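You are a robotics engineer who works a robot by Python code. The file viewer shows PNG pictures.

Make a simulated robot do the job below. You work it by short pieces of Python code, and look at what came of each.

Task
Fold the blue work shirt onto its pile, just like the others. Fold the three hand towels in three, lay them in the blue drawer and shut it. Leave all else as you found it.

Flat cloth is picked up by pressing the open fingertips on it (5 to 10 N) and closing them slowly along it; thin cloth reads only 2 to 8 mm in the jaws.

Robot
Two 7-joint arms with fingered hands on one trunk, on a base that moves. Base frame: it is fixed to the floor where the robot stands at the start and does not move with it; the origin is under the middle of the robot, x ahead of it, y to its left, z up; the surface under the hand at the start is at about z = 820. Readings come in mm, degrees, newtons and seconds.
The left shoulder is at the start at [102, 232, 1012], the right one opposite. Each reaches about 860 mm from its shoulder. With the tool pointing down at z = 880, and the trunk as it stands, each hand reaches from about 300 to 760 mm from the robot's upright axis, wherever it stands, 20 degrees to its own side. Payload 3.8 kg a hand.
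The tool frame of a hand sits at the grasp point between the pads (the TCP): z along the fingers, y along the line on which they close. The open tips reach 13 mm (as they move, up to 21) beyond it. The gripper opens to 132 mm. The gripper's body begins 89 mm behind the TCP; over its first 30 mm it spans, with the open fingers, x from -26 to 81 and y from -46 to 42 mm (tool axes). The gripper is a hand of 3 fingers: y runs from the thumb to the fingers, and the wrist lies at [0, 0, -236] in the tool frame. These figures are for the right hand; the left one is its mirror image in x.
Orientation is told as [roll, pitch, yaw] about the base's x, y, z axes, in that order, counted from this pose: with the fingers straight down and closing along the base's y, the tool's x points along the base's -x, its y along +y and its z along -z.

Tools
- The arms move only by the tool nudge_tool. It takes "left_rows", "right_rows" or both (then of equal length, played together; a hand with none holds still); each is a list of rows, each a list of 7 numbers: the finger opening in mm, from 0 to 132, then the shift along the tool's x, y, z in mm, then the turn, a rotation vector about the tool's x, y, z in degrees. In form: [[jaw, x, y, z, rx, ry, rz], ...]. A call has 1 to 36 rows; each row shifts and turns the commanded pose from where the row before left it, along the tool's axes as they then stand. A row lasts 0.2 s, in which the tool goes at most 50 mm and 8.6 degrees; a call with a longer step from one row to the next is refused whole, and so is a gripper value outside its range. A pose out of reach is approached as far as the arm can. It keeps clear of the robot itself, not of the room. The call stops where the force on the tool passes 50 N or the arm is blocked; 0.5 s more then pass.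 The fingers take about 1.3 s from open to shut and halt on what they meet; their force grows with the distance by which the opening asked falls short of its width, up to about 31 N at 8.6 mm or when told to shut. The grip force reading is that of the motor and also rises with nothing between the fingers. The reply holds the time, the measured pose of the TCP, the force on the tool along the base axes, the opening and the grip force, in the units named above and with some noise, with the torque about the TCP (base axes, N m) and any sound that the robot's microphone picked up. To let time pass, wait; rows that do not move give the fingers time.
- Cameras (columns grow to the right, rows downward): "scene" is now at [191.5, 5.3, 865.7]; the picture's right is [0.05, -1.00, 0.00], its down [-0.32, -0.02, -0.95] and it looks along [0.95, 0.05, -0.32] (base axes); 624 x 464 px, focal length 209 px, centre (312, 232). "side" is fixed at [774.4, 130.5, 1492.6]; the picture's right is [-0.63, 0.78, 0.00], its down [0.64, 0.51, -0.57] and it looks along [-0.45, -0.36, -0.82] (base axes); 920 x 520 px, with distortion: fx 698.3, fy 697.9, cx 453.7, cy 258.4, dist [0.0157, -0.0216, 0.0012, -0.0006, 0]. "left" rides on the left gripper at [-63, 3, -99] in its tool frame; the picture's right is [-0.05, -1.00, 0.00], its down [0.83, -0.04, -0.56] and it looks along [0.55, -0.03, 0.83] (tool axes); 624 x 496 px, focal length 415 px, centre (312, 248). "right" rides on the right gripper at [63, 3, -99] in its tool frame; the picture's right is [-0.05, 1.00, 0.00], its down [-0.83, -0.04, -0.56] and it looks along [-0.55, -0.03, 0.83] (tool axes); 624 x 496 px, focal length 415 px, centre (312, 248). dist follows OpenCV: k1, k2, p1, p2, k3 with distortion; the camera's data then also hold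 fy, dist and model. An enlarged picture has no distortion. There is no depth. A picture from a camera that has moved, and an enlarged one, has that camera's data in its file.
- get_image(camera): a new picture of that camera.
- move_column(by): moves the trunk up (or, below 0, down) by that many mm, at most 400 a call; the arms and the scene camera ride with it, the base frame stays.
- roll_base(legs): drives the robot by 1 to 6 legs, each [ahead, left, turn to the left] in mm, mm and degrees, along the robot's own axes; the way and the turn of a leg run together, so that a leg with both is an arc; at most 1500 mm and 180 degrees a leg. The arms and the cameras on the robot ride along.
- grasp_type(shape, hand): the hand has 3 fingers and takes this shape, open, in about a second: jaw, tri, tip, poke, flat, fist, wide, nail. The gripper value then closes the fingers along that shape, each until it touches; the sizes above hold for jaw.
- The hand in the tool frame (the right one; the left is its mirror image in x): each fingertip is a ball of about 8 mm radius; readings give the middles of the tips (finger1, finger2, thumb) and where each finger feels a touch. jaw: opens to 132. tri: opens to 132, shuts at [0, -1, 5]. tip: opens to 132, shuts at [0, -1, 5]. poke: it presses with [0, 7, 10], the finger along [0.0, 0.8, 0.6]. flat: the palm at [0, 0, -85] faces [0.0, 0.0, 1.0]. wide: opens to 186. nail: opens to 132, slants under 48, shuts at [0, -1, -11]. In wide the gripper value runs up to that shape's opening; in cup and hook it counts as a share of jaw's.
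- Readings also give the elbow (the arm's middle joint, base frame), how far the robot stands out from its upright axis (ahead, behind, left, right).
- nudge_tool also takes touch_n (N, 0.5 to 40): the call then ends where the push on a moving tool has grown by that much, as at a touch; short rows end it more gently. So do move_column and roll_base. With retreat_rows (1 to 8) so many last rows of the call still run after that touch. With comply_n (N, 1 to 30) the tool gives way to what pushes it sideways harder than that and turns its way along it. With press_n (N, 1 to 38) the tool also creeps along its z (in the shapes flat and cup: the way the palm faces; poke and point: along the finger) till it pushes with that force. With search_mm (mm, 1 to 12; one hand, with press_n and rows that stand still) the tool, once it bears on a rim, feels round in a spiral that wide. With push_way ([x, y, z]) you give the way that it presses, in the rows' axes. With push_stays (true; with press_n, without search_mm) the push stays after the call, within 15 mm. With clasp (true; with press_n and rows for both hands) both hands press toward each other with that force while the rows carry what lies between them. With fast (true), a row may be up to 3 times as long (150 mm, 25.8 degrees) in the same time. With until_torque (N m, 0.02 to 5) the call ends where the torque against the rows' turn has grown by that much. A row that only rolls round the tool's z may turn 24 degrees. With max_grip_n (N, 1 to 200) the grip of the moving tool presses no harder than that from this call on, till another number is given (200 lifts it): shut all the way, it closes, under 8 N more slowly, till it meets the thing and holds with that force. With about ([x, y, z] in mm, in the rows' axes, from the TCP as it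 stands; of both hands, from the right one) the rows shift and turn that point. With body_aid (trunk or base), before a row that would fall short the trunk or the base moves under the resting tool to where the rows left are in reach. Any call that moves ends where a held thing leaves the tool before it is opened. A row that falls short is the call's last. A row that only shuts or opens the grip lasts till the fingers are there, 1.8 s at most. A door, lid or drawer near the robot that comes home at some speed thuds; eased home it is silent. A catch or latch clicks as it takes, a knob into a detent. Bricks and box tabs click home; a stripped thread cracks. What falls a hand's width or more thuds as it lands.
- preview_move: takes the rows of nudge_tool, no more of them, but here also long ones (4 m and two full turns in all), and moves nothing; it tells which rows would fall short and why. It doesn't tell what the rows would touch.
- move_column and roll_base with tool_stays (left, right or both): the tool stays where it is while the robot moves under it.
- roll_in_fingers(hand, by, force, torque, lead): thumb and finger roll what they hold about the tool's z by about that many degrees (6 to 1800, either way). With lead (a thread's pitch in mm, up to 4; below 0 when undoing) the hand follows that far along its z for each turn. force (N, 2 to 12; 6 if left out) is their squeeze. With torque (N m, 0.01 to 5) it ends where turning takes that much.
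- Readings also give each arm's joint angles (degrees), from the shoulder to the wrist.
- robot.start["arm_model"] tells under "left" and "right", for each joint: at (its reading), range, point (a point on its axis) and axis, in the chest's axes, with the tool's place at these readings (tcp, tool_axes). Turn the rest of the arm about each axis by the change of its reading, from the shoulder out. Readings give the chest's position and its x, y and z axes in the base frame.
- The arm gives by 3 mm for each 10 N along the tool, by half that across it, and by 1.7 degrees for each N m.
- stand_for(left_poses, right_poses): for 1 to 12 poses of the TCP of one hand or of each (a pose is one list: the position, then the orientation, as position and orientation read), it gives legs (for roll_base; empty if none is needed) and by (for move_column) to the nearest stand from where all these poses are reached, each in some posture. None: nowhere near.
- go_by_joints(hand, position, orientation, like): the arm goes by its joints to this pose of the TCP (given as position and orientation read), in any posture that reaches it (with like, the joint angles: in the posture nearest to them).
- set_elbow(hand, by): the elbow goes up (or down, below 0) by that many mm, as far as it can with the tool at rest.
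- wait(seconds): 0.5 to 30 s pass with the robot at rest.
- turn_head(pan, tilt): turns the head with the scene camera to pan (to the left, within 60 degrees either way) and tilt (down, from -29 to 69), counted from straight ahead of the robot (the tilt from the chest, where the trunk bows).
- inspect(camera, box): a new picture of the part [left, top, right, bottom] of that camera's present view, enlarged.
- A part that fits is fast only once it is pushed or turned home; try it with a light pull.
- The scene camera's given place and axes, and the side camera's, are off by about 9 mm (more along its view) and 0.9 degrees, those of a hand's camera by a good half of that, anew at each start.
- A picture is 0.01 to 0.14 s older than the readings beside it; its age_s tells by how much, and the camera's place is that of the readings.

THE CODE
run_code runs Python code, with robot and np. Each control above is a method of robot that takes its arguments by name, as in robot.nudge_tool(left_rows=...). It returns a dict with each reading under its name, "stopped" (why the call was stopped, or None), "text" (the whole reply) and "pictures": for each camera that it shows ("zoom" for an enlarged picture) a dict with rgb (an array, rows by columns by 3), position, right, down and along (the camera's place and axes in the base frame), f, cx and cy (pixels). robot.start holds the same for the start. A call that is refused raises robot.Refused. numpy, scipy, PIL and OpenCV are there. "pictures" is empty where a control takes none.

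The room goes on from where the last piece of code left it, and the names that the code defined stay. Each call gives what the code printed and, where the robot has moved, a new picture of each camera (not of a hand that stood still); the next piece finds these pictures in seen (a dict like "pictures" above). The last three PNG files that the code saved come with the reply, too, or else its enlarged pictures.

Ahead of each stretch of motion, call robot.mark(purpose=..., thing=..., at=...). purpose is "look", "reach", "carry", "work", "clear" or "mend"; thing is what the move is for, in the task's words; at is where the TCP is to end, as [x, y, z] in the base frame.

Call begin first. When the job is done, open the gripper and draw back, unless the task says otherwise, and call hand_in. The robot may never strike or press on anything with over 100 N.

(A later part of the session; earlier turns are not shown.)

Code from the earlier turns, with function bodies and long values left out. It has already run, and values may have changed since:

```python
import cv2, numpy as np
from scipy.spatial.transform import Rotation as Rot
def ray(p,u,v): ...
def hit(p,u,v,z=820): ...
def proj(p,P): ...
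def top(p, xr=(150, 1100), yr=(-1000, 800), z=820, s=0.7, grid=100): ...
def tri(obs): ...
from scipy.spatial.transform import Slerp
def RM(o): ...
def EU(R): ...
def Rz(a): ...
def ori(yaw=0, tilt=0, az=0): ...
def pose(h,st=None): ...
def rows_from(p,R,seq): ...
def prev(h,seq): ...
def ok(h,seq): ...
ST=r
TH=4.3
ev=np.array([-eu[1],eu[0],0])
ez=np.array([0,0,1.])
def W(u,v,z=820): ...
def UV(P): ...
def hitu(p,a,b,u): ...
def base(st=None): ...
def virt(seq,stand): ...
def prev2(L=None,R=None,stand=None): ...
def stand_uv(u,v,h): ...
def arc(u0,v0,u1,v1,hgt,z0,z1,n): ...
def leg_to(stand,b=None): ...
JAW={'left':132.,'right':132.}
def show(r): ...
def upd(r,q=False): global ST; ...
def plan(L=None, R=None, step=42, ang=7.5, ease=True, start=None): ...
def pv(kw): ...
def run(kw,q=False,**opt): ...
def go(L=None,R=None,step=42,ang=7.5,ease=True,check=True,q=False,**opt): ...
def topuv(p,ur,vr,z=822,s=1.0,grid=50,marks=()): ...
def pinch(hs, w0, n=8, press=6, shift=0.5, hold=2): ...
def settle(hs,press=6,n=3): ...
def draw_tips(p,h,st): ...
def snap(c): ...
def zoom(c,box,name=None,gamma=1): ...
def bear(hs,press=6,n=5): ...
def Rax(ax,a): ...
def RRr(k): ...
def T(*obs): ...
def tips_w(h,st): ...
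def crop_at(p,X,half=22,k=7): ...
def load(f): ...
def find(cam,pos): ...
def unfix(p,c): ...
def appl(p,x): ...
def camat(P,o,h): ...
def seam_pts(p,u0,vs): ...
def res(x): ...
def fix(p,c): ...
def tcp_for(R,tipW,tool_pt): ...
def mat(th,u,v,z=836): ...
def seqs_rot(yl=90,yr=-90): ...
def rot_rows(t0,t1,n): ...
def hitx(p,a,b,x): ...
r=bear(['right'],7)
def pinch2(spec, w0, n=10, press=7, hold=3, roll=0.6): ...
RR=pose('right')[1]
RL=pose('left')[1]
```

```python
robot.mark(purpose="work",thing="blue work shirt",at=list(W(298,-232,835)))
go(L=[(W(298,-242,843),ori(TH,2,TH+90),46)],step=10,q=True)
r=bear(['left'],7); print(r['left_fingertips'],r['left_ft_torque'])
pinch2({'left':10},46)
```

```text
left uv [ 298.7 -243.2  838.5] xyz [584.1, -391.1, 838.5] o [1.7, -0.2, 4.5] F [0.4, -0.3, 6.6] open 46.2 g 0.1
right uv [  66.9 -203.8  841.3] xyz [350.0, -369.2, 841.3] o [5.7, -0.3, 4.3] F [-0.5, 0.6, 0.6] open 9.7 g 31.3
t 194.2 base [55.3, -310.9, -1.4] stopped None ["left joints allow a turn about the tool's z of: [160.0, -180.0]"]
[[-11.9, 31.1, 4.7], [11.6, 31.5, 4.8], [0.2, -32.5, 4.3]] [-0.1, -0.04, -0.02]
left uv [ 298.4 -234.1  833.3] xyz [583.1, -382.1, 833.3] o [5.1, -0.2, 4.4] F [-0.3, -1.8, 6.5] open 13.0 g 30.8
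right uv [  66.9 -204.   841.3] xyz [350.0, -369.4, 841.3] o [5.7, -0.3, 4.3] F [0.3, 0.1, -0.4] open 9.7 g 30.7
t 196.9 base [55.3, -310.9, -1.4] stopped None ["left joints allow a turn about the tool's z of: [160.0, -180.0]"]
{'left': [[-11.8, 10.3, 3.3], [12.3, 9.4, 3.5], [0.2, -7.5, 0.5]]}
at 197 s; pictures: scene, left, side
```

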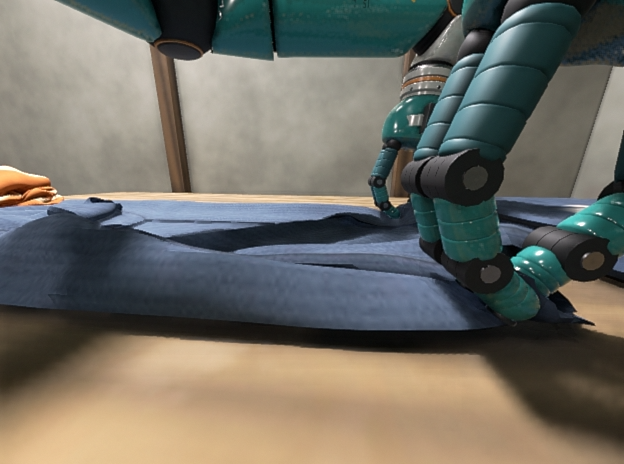

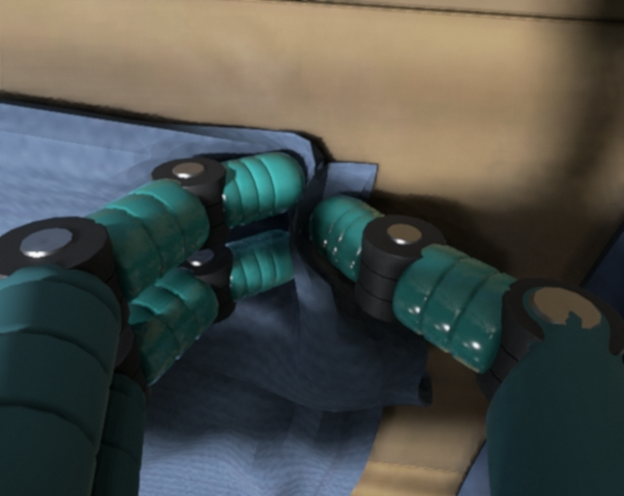

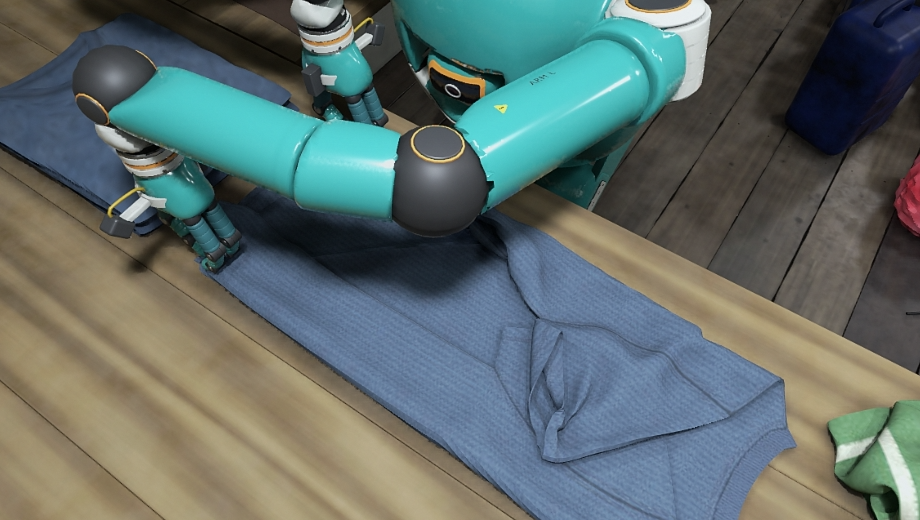

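```python
robot.mark(purpose="carry",thing="blue work shirt",at=list(W(185,-300,925)))
Rn=ori(TH,3,TH+90)
go(L=[(W(299,-238,875),Rn,0),(W(300,-262,915),Rn,0),(W(300,-300,928),Rn,0)],R=[(W(67,-216,878),Rn,0),(W(68,-250,915),Rn,0),(W(69,-296,928),Rn,0)],step=25)
r=upd(robot.roll_base(legs=[leg_to(stand_uv(-236,-135,-31))],tool_stays='both'))
upd(robot.turn_head(pan=-5,tilt=10),q=True)
```

```text
left uv [ 299.9 -298.   926.4] xyz [589.4, -445.7, 926.4] o [3.5, 0.0, 4.4] F [-0.3, -0.2, -0.8] open 12.3 g 30.7
right uv [  69.9 -296.2  926.5] xyz [359.9, -461.1, 926.5] o [3.2, 0.3, 4.4] F [0.1, 0.4, -0.1] open 9.6 g 31.1
t 198.7 base [55.3, -310.8, -1.4] stopped None ["left joints allow a turn about the tool's z of: [150.0, -190.0]", "right joints allow a turn about the tool's z of: [180.0, -180.0]"]
left uv [ 301.7 -299.1  924.8] xyz [591.3, -446.6, 924.8] o [3.4, 0.2, 4.4] F [-0.4, -0.2, -1.2] open 12.3 g 31.1
right uv [  70.2 -296.2  926.7] xyz [360.2, -461.1, 926.7] o [3.0, 0.4, 4.2] F [0.3, -0.3, -0.6] open 9.6 g 30.9
t 203.5 base [44.3, -324.9, -30.9] stopped None []
at 205 s; pictures: scene, right, left, side
```

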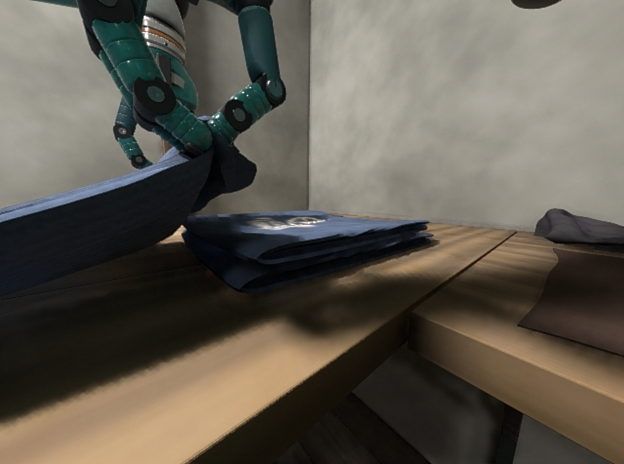

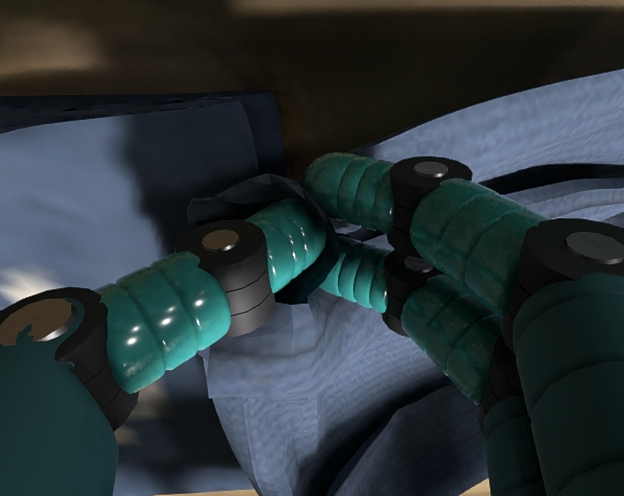

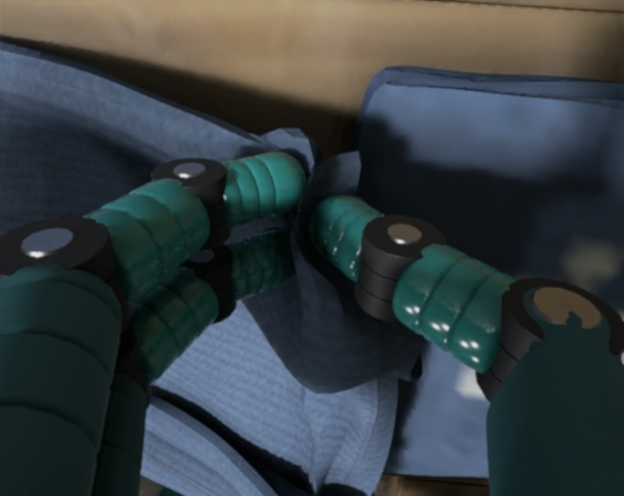

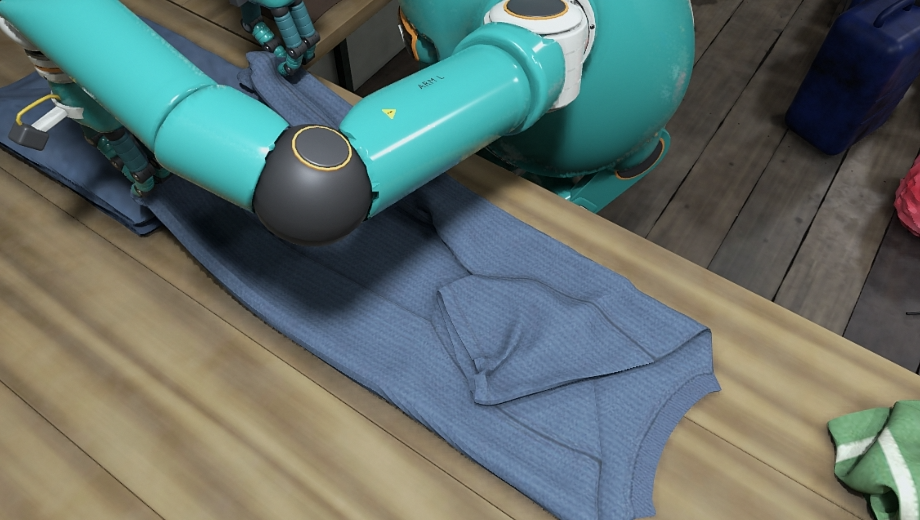

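```python
robot.mark(purpose="carry",thing="blue work shirt",at=list(W(185,-583,872)))
go(L=[(W(304,-340,945),ori(TH,5,TH-40),0),(W(305,-450,938),ori(TH,12,TH-60),0),(W(305,-545,905),ori(TH,18,TH-70),0),(W(305,-580,876),ori(TH,19,TH-70),0)],
   R=[(W(68,-340,945),Rn,0),(W(68,-450,938),Rn,0),(W(68,-545,905),Rn,0),(W(68,-580,872),Rn,0)],step=26)
topuv(snap('side'),(-60,620),(-720,200),z=840,s=1.2).save('b.png')
zoom('scene',[150,130,480,330],'c.png',0.6)
```

```text
left uv [ 302.2 -578.8  879.4] xyz [612.7, -725.5, 879.4] o [-17.7, -6.6, 5.2] F [-0.3, 3.7, 3.1] open 11.7 g 30.7
right uv [  67.5 -579.2  874.2] xyz [378.7, -743.5, 874.2] o [3.0, -0.2, 4.3] F [0.1, 2.5, 5.1] open 9.2 g 31.0
t 207.5 base [44.3, -324.8, -30.8] stopped None ["left joints allow a turn about the tool's z of: [160.0, -170.0]", "right joints allow a turn about the tool's z of: [240.0, -110.0]"]
at 208 s; pictures: scene, right, left, side, b.png, c.png
```

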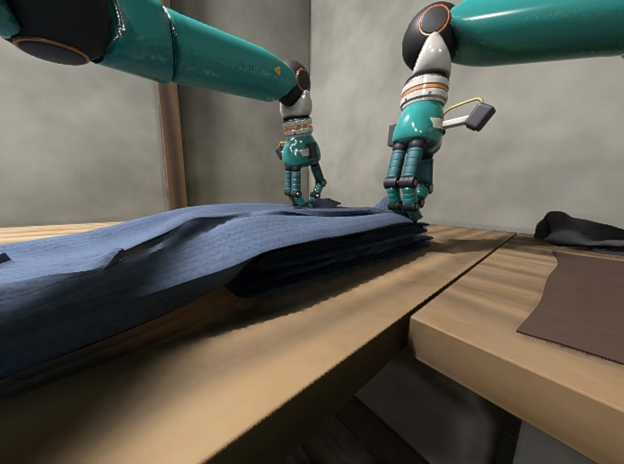

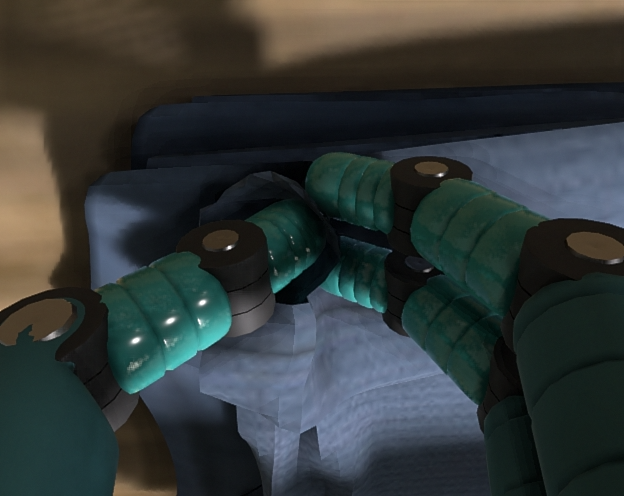

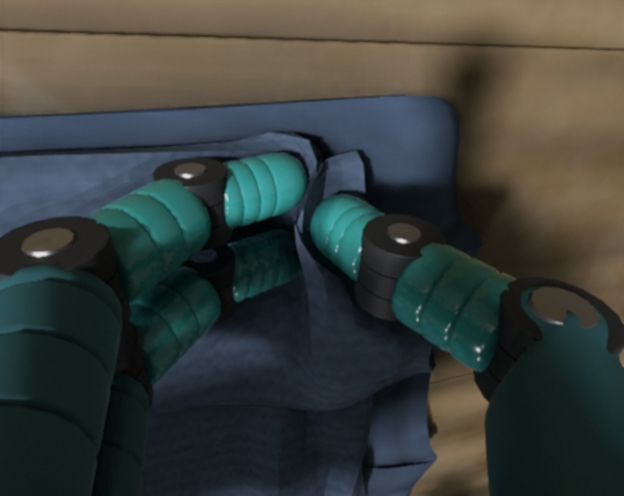

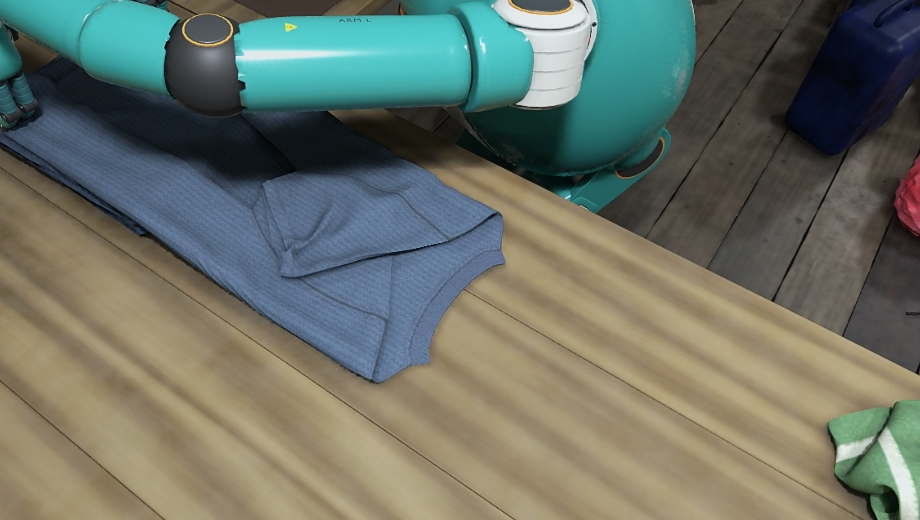

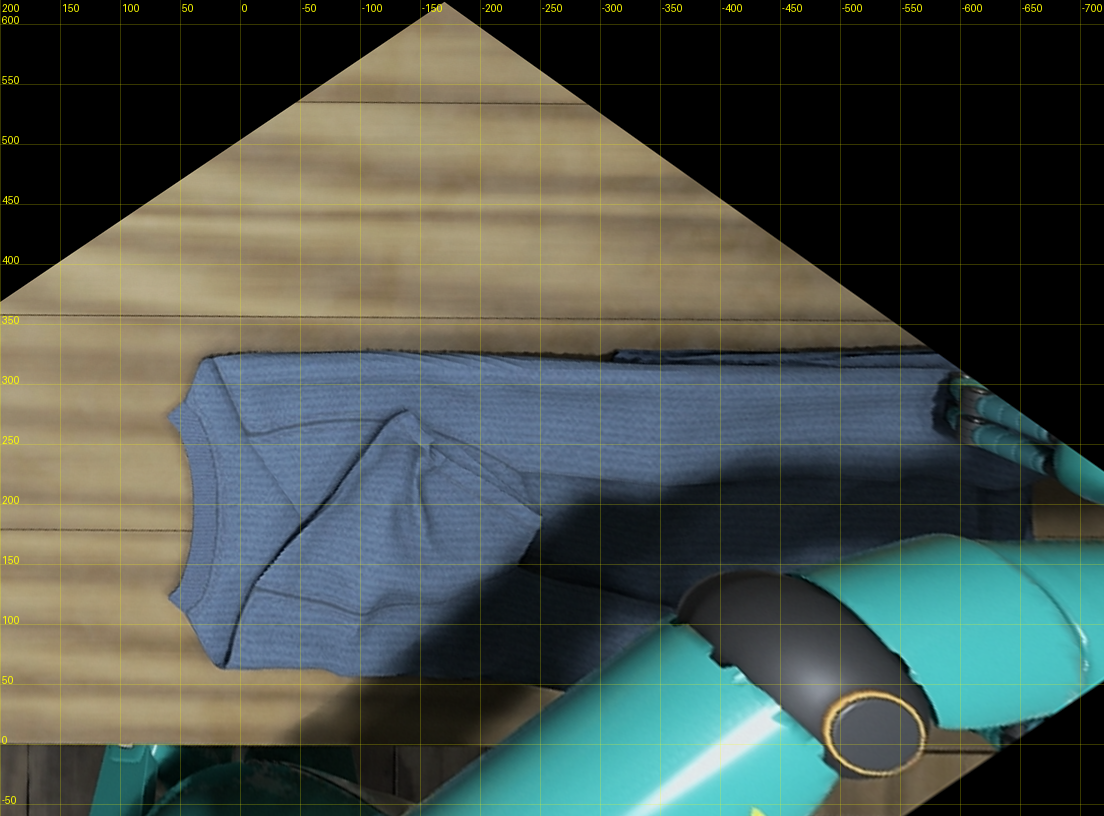

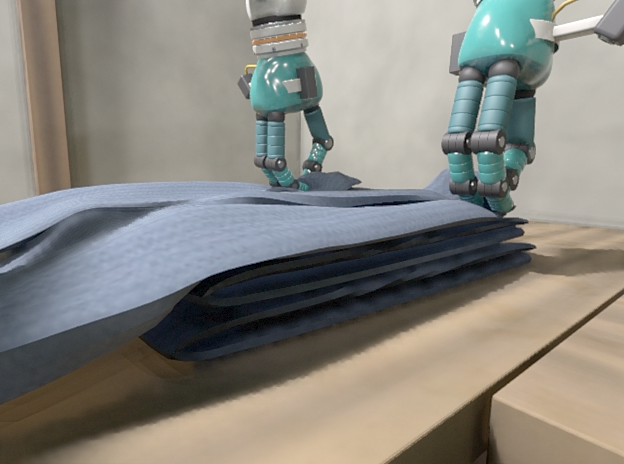

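```python
pr=snap('right'); pl=snap('left')
print('pile end',UV(hit(pr,88,185,860)),UV(hit(pl,456,105,860)),'near edge',UV(hit(pr,230,170,860)),'far edge',UV(hit(pl,250,103,860)), 'strip far edge',UV(hit(pl,100,152,868)),'strip near',UV(hit(pr,560,132,868)))
robot.mark(purpose="clear",thing="blue work shirt",at=list(W(185,-603,875)))
kw={}
for h in ('left','right'):
    p,R=pose(h); R2=ori(TH,2,TH+90) if h=='right' else ori(TH,17,TH-50)
    S=Slerp([0,1],Rot.from_matrix([R,R2]))
    kw[h+'_rows']=rows_from(p,R,[(p-ev*21*k/8+ez*(0.5*k/8 if h=='right' else -1*k/8),S(k/8).as_matrix(),6+42*k/8) for k in range(1,9)]+[(p-ev*21,R2,48)])
r=run(kw); print(r['left_fingertips'],r['right_fingertips'])
zoom('scene',[250,150,470,290],'c.png',0.6)
```

```text
pile end [  57.6 -637.4  860. ] [ 329.3 -631.4  860. ] near edge [  56.2 -599.1  860. ] far edge [ 331.1 -566.2  860. ] strip far edge [ 321.9 -528.8  868. ] strip near [  49.2 -516.3  868. ]
left uv [ 302.3 -602.3  884.1] xyz [614.6, -748.9, 884.1] o [-13.6, -10.8, 5.5] F [1.2, -5.0, 14.0] open 50.9 g 0.0
right uv [  67.  -602.   874.3] xyz [379.9, -766.3, 874.3] o [2.5, -0.1, 4.2] F [0.3, -0.3, 4.3] open 50.7 g 0.0
t 210.1 base [44.3, -325.0, -30.9] stopped None ["left joints allow a turn about the tool's z of: [160.0, -180.0]", "right joints allow a turn about the tool's z of: [240.0, -100.0]"]
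[[-12.1, 37.0, 5.3], [12.2, 31.7, 4.5], [0.3, -33.3, 3.9]] [[11.7, 31.6, 5.3], [-11.8, 38.0, 4.9], [-0.4, -31.5, 4.2]]
at 210 s; pictures: scene, right, left, side, c.png
```

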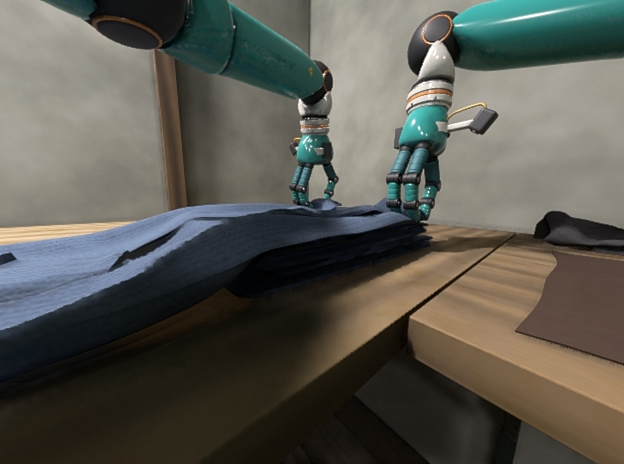

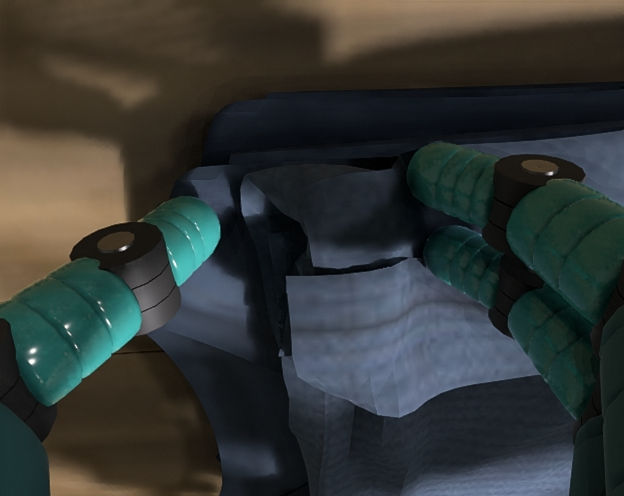

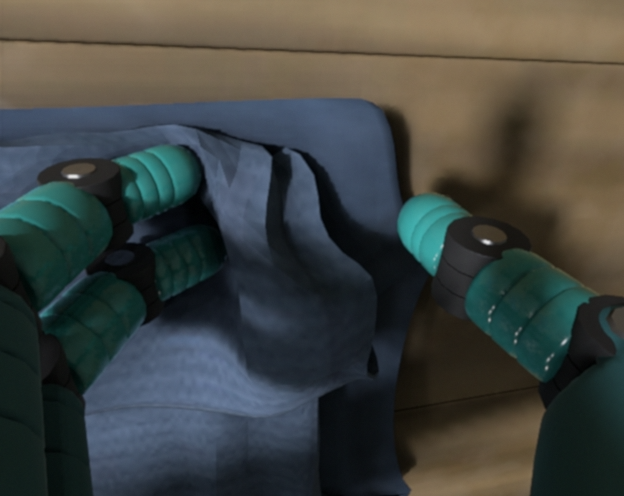

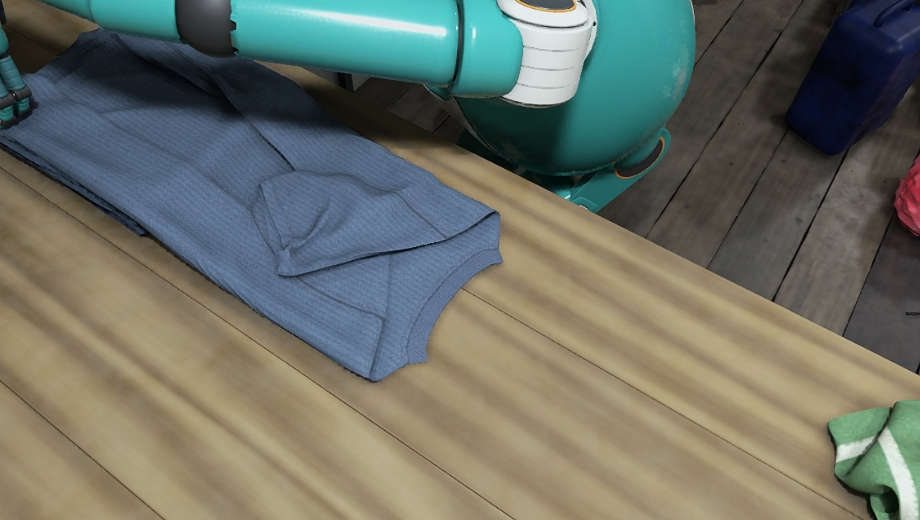

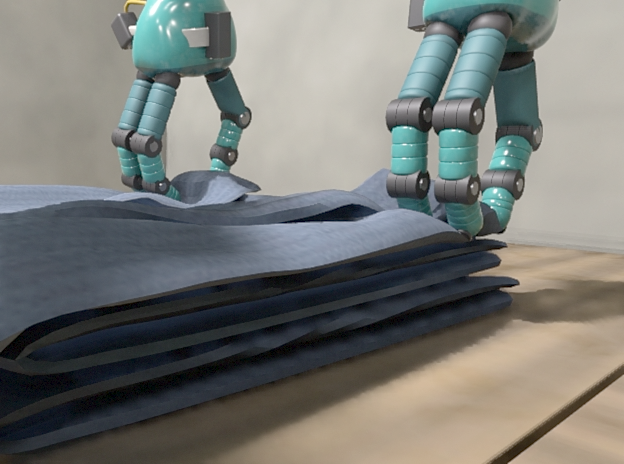

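```python
robot.mark(purpose="clear",thing="blue work shirt",at=list(W(185,-520,960)))
RL=pose('left')[1]; RR=pose('right')[1]
go(L=[(W(302,-596,897),RL,52),(W(302,-592,925),RL,52),(W(302,-520,960),ori(TH,12,TH-60),52)],R=[(W(67,-596,888),RR,52),(W(67,-592,918),RR,52),(W(70,-520,958),RR,52)],step=25)
sd=snap('side'); topuv(sd,(-60,450),(-720,200),z=828,s=1.3).save('b.png')
print('corners',UV(hit(sd,499,212,828)),UV(hit(sd,375,381,828)))
for ub,vb,hd in [(-236,-135,-31),(-236,-135,-15),(-230,-120,-8),(-225,-80,-8),(-225,-80,0)]:
    Ls=[(W(302,-300,950),ori(TH),50),(W(305,-15,880),ori(TH),50),(W(305,-15,835),ori(TH),50),(W(305,-150,980),ori(TH),0),(W(305,-300,1040),ori(TH,10,TH-50),0)]
    Rs=[(W(75,-300,950),ori(TH),50),(W(75,-30,880),ori(TH),50),(W(75,-30,835),ori(TH),50),(W(72,-160,980),ori(TH),0),(W(70,-300,1040),ori(TH),0)]
    print(ub,vb,hd,prev2(Ls,Rs,stand_uv(ub,vb,hd)).replace('\n',' | ')[:300])
```

```text
left uv [ 303.  -518.   952.6] xyz [609.0, -664.8, 952.6] o [-10.1, -6.0, 5.2] F [0.2, 0.2, -0.7] open 51.3 g 0.0
right uv [  71.4 -518.4  955.4] xyz [378.1, -682.6, 955.4] o [2.2, 0.2, 4.2] F [1.0, -0.5, -0.7] open 51.4 g 0.1
t 212.0 base [44.3, -325.0, -30.9] stopped None ["left joints allow a turn about the tool's z of: [160.0, -170.0]", "right joints allow a turn about the tool's z of: [230.0, -120.0]"]
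corners [ 54.4  10.7 828. ] [317.4  23.3 828. ]
-236 -135 -31 right hand would fall short: row 2, 3 (row 2: the arm would meet the other arm; short by 43.0 mm and 0.0 degrees; another posture of the arm reaches the last pose; with body_aid the robot looks for a place from which the rows are in reach)
-236 -135 -15 every row is in reach
-230 -120 -8 every row is in reach
-225 -80 -8 every row is in reach
-225 -80 0 left hand would fall short: row 1 (row 1: the arm is stretched; short by 8.0 mm and 1.0 degrees; the last pose is in reach with the trunk moved by 100.0 mm; with body_aid the robot looks for a place from which the rows are in reach)
at 212 s; pictures: scene, right, left, side, b.png
```

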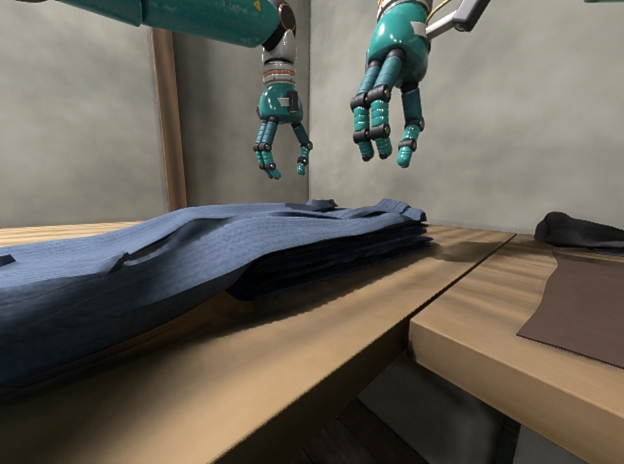

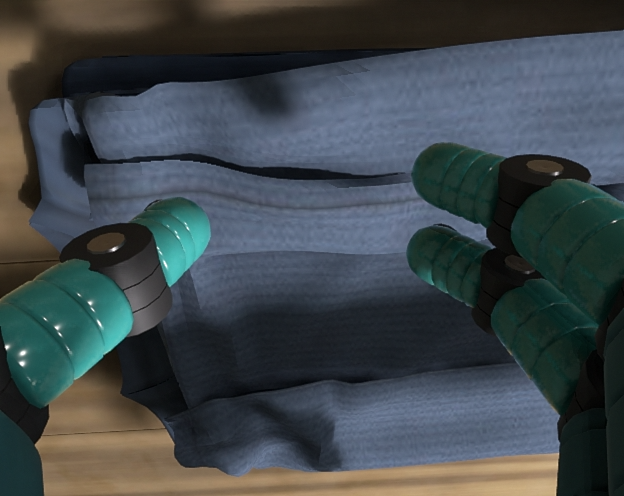

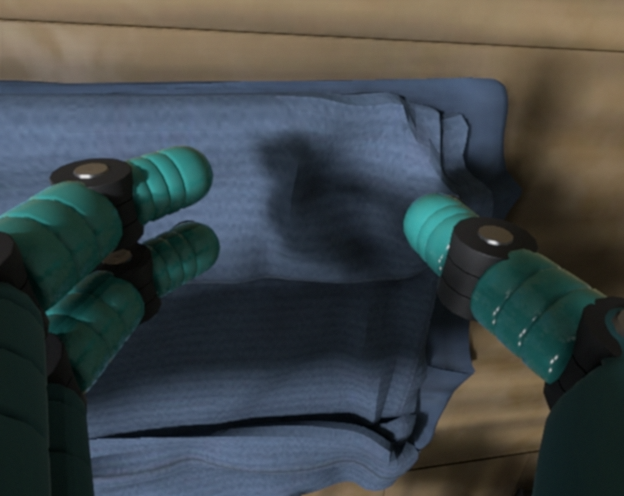

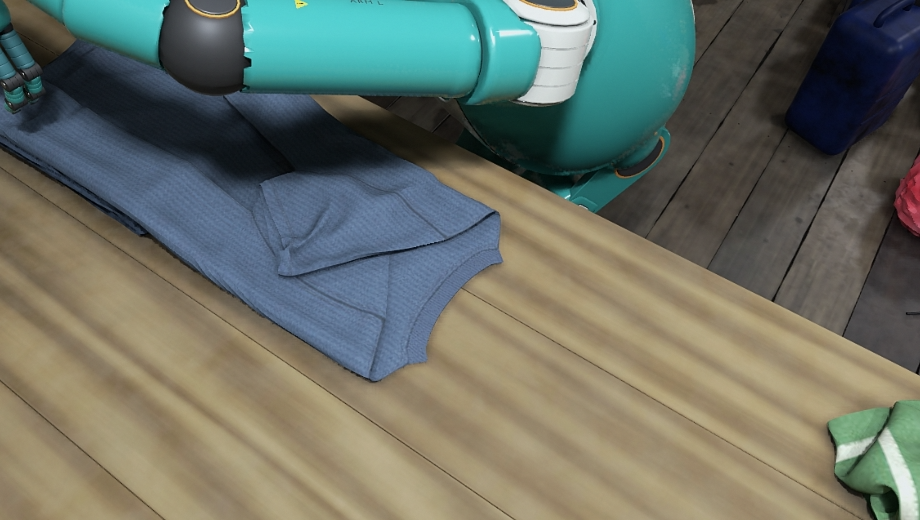

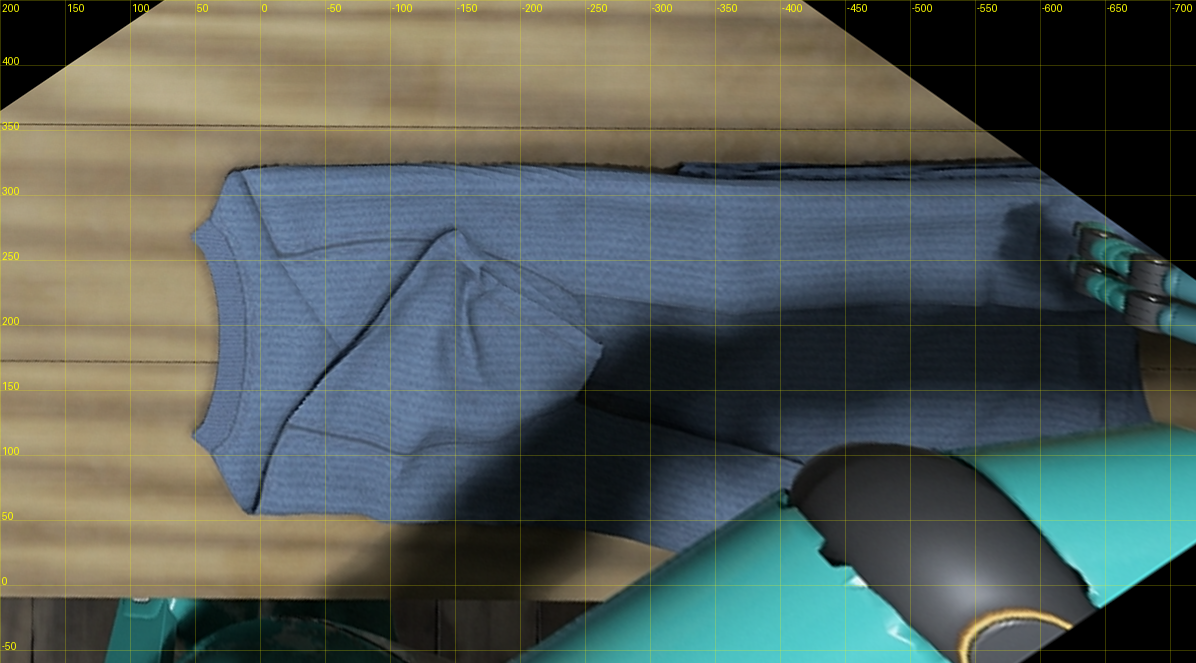

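```python
p=snap('side')
from PIL import Image
Image.fromarray(p['rgb']).save('a.png')
im=topuv(p,(-20,420),(-720,120),z=828,s=1.4,grid=50)
try:
    im.save('b.png')
except Exception as e:
    print(type(im),e)
print(base(), UV(pose('left')[0]), UV(pose('right')[0]))
```

```text
[  44.3 -325.   -30.9] [ 303.  -518.   952.6] [  71.4 -518.4  955.4]
at 212 s; pictures: a.png, b.png
```

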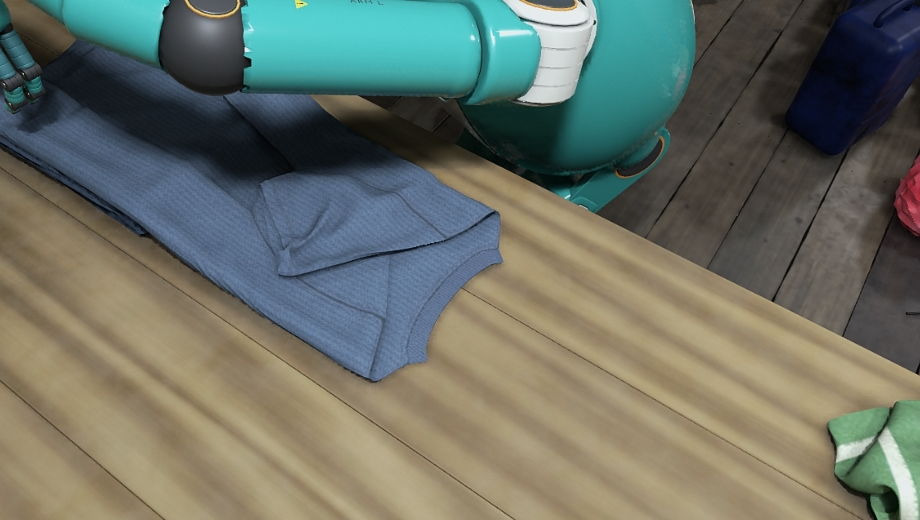

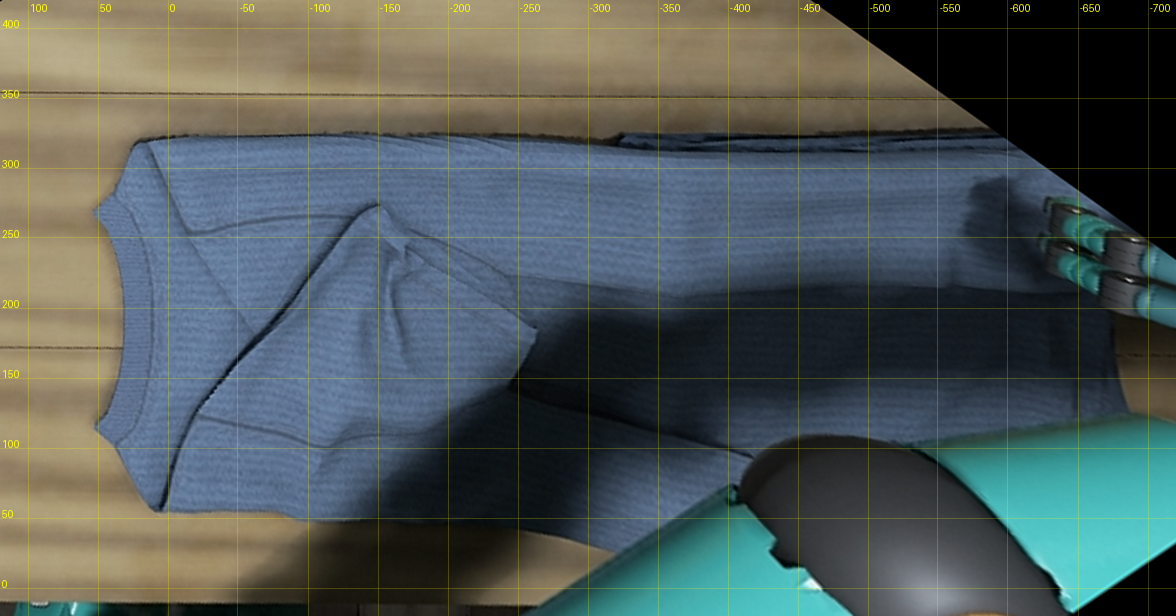

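```python
A=W(76,-31,862); B=W(297,-18,862)
Rr=ori(TH,2,TH+90)
st=stand_uv(-236,-135,-15)
print(prev2([(B,Rr,48)],[(A,Rr,48)],st))
robot.mark(purpose="reach",thing="blue work shirt",at=[float(x) for x in B])
upd(robot.roll_base(legs=[leg_to(st)]))
print(base(),UV(pose('left')[0]),UV(pose('right')[0]))
go(L=[(W(297,-100,925),Rr,48),(B,Rr,48)],R=[(W(76,-110,925),Rr,48),(A,Rr,48)])
zoom('left',[0,0,624,496],'a.png'); zoom('right',[0,0,624,496],'b.png')
print(tips_w('left',ST),tips_w('right',ST))
```

```text
every row is in reach
left uv [ 384.9 -355.8  952.5] xyz [678.5, -496.9, 952.5] o [-10.2, -5.9, 21.1] F [-0.6, -0.1, -0.2] open 51.3 g 0.1
right uv [ 162.6 -419.9  956.2] xyz [461.6, -577.5, 956.2] o [2.2, 0.2, 20.1] F [0.3, 1.4, -0.1] open 51.4 g 0.1
t 213.4 base [43.2, -319.8, -14.7] stopped None []
[  43.2 -319.8  -14.7] [ 384.9 -355.8  952.5] [ 162.6 -419.9  956.2]
left uv [297.3 -17.3 863.5] xyz [565.8, -166.0, 863.5] o [1.8, 0.0, 4.1] F [-0.5, 0.5, 0.0] open 48.3 g 0.0
right uv [ 76.5 -30.7 862. ] xyz [346.6, -195.9, 862.0] o [2.0, -0.3, 4.4] F [-0.5, 0.1, -0.2] open 48.6 g 0.0
t 216.1 base [43.3, -319.8, -14.7] stopped None ["left joints allow a turn about the tool's z of: [150.0, -190.0]", "right joints allow a turn about the tool's z of: [180.0, -180.0]"]
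[array([ 575.37957163, -133.20240017,  859.90427304]), array([ 551.03977074, -134.91560744,  858.90476648]), array([ 568.08495233, -197.87672877,  858.49368839])] [array([ 332.67946699, -164.62433956,  858.16309698]), array([ 355.84924806, -162.03614582,  858.21307644]), array([ 349.04741571, -228.63855473,  856.55048715])]
at 216 s; pictures: scene, right, left, side, a.png, b.png
```

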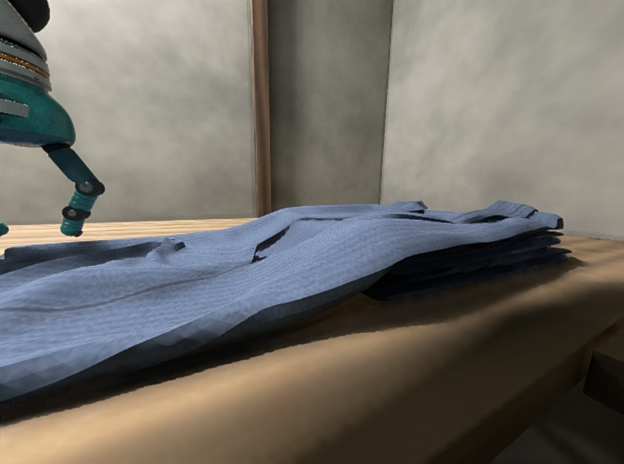

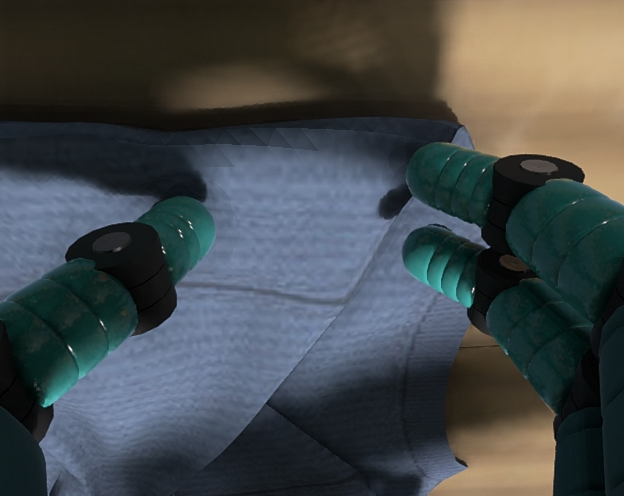

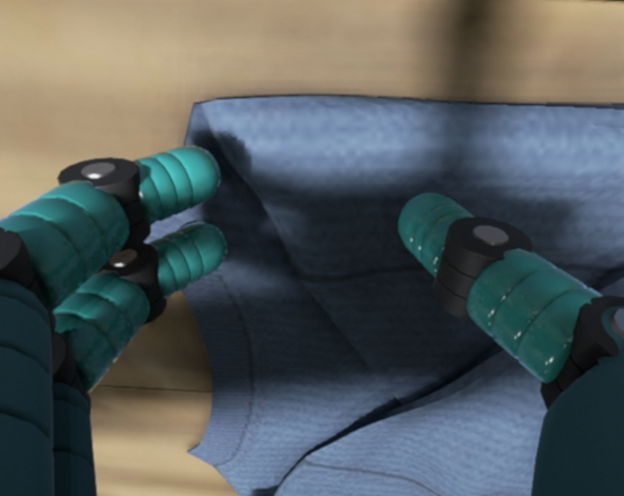

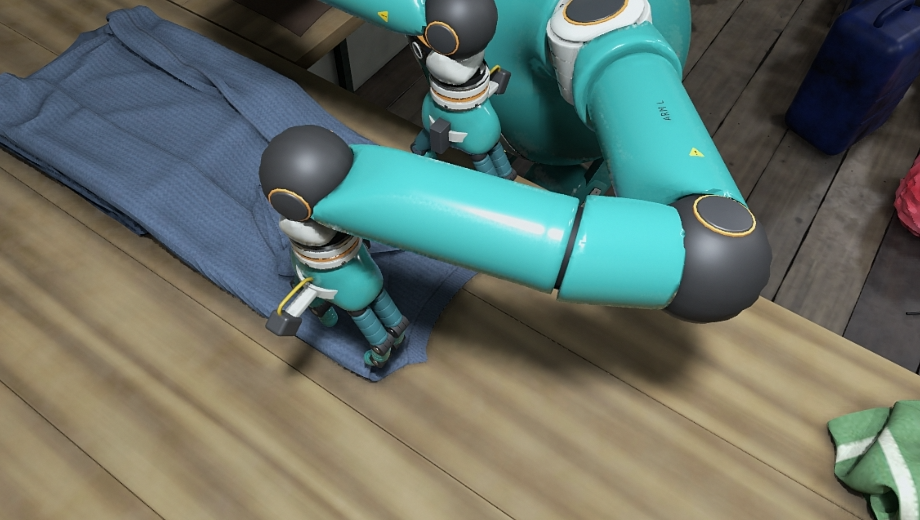

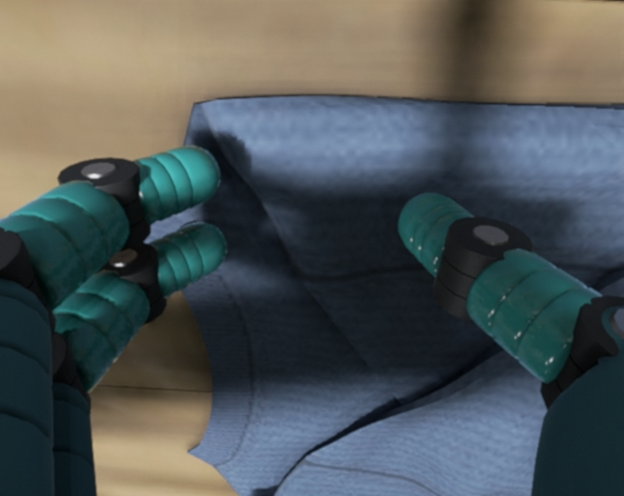

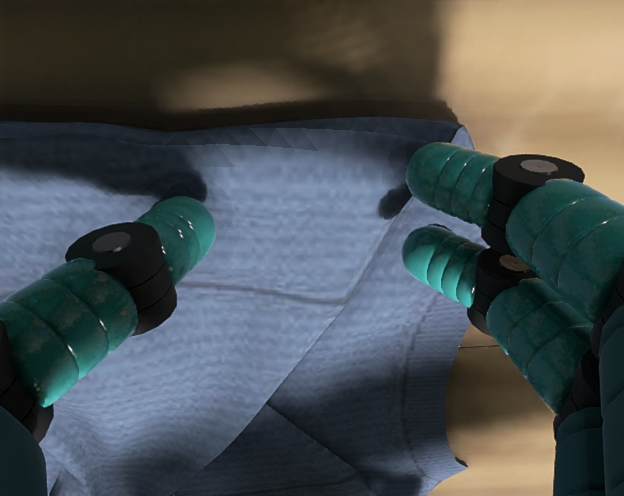

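```python
for h,n in (('left','a.png'),('right','b.png')):
    p=snap(h); t=[UV(x) for x in tips_w(h,ST)]
    print(h,np.round(t,0))
    c=UV(pose(h)[0])
    topuv(p,(c[0]-90,c[0]+90),(-120,80),z=828,s=4,grid=20,marks=[(a[0],a[1]) for a in t]).save(n)
```

```text
left [[309.  15. 860.]
 [285.  15. 859.]
 [297. -49. 858.]]
right [[ 65.   2. 858.]
 [ 88.   2. 858.]
 [ 76. -64. 857.]]
at 216 s; pictures: a.png, b.png
```

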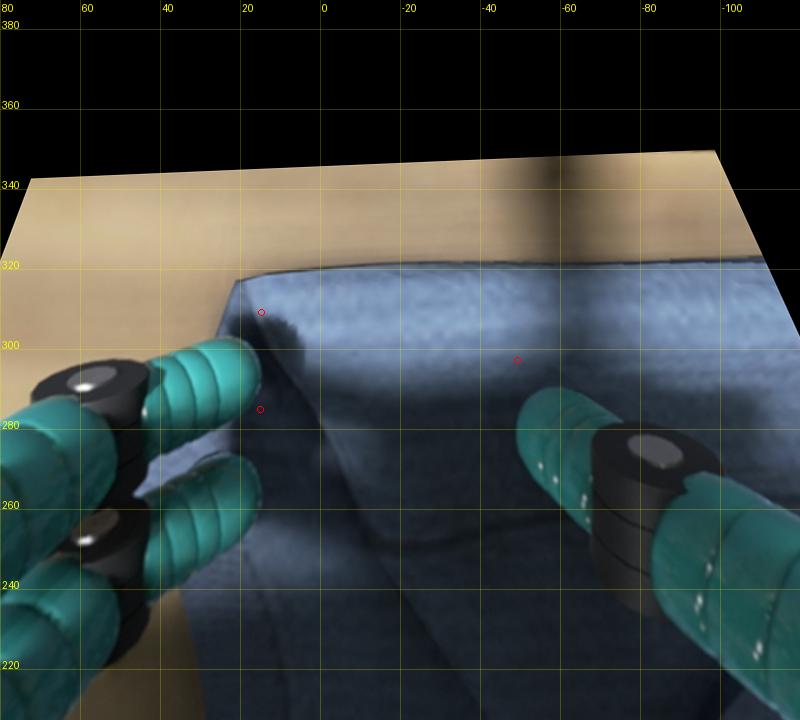

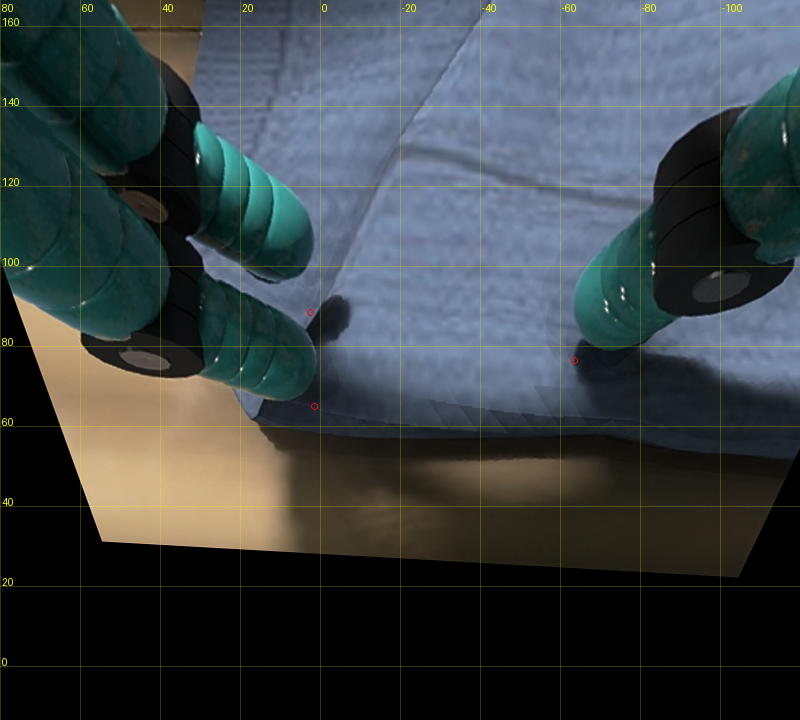

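```python
A=W(79,-28,845); B=W(296,-17,845)
robot.mark(purpose="reach",thing="blue work shirt",at=[float(x) for x in W(296,-17,833)])
go(L=[(B,Rr,48)],R=[(A,Rr,48)],q=True)
bear(['left','right'],7)
robot.mark(purpose="work",thing="blue work shirt",at=[float(x) for x in W(296,-36,833)])
pinch2({'left':-19,'right':-19},48)
zoom('left',[0,0,624,496],'a.png'); zoom('right',[0,0,624,496],'b.png')
```

```text
left uv [296.8 -17.1 838.2] xyz [565.2, -165.8, 838.2] o [1.8, -0.2, 4.5] F [0.7, -0.2, 5.2] open 48.9 g 0.1
right uv [ 78.3 -28.2 838.4] xyz [348.2, -193.2, 838.4] o [2.1, 0.0, 4.3] F [1.0, -0.6, 6.9] open 48.6 g 0.1
t 218.3 base [43.3, -319.8, -14.7] stopped None ["left joints allow a turn about the tool's z of: [150.0, -180.0]", "right joints allow a turn about the tool's z of: [180.0, -180.0]"]
left uv [295.8 -34.5 832.7] xyz [565.6, -183.2, 832.7] o [5.7, 0.1, 4.7] F [0.1, 2.3, 6.2] open 12.3 g 31.0
right uv [ 78.8 -43.8 833.2] xyz [349.9, -208.8, 833.2] o [5.8, 0.2, 4.4] F [1.3, 1.5, 6.4] open 14.2 g 30.6
t 221.0 base [43.3, -319.8, -14.7] stopped None ["left joints allow a turn about the tool's z of: [160.0, -180.0]", "right joints allow a turn about the tool's z of: [180.0, -180.0]"]
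{'left': [[-12.1, 11.1, 2.9], [12.2, 9.0, 3.6], [-0.2, -5.1, -1.0]], 'right': [[12.8, 11.4, 2.7], [-12.1, 10.6, 2.6], [-0.2, -7.7, 0.8]]}
at 221 s; pictures: scene, right, left, side, a.png, b.png
```

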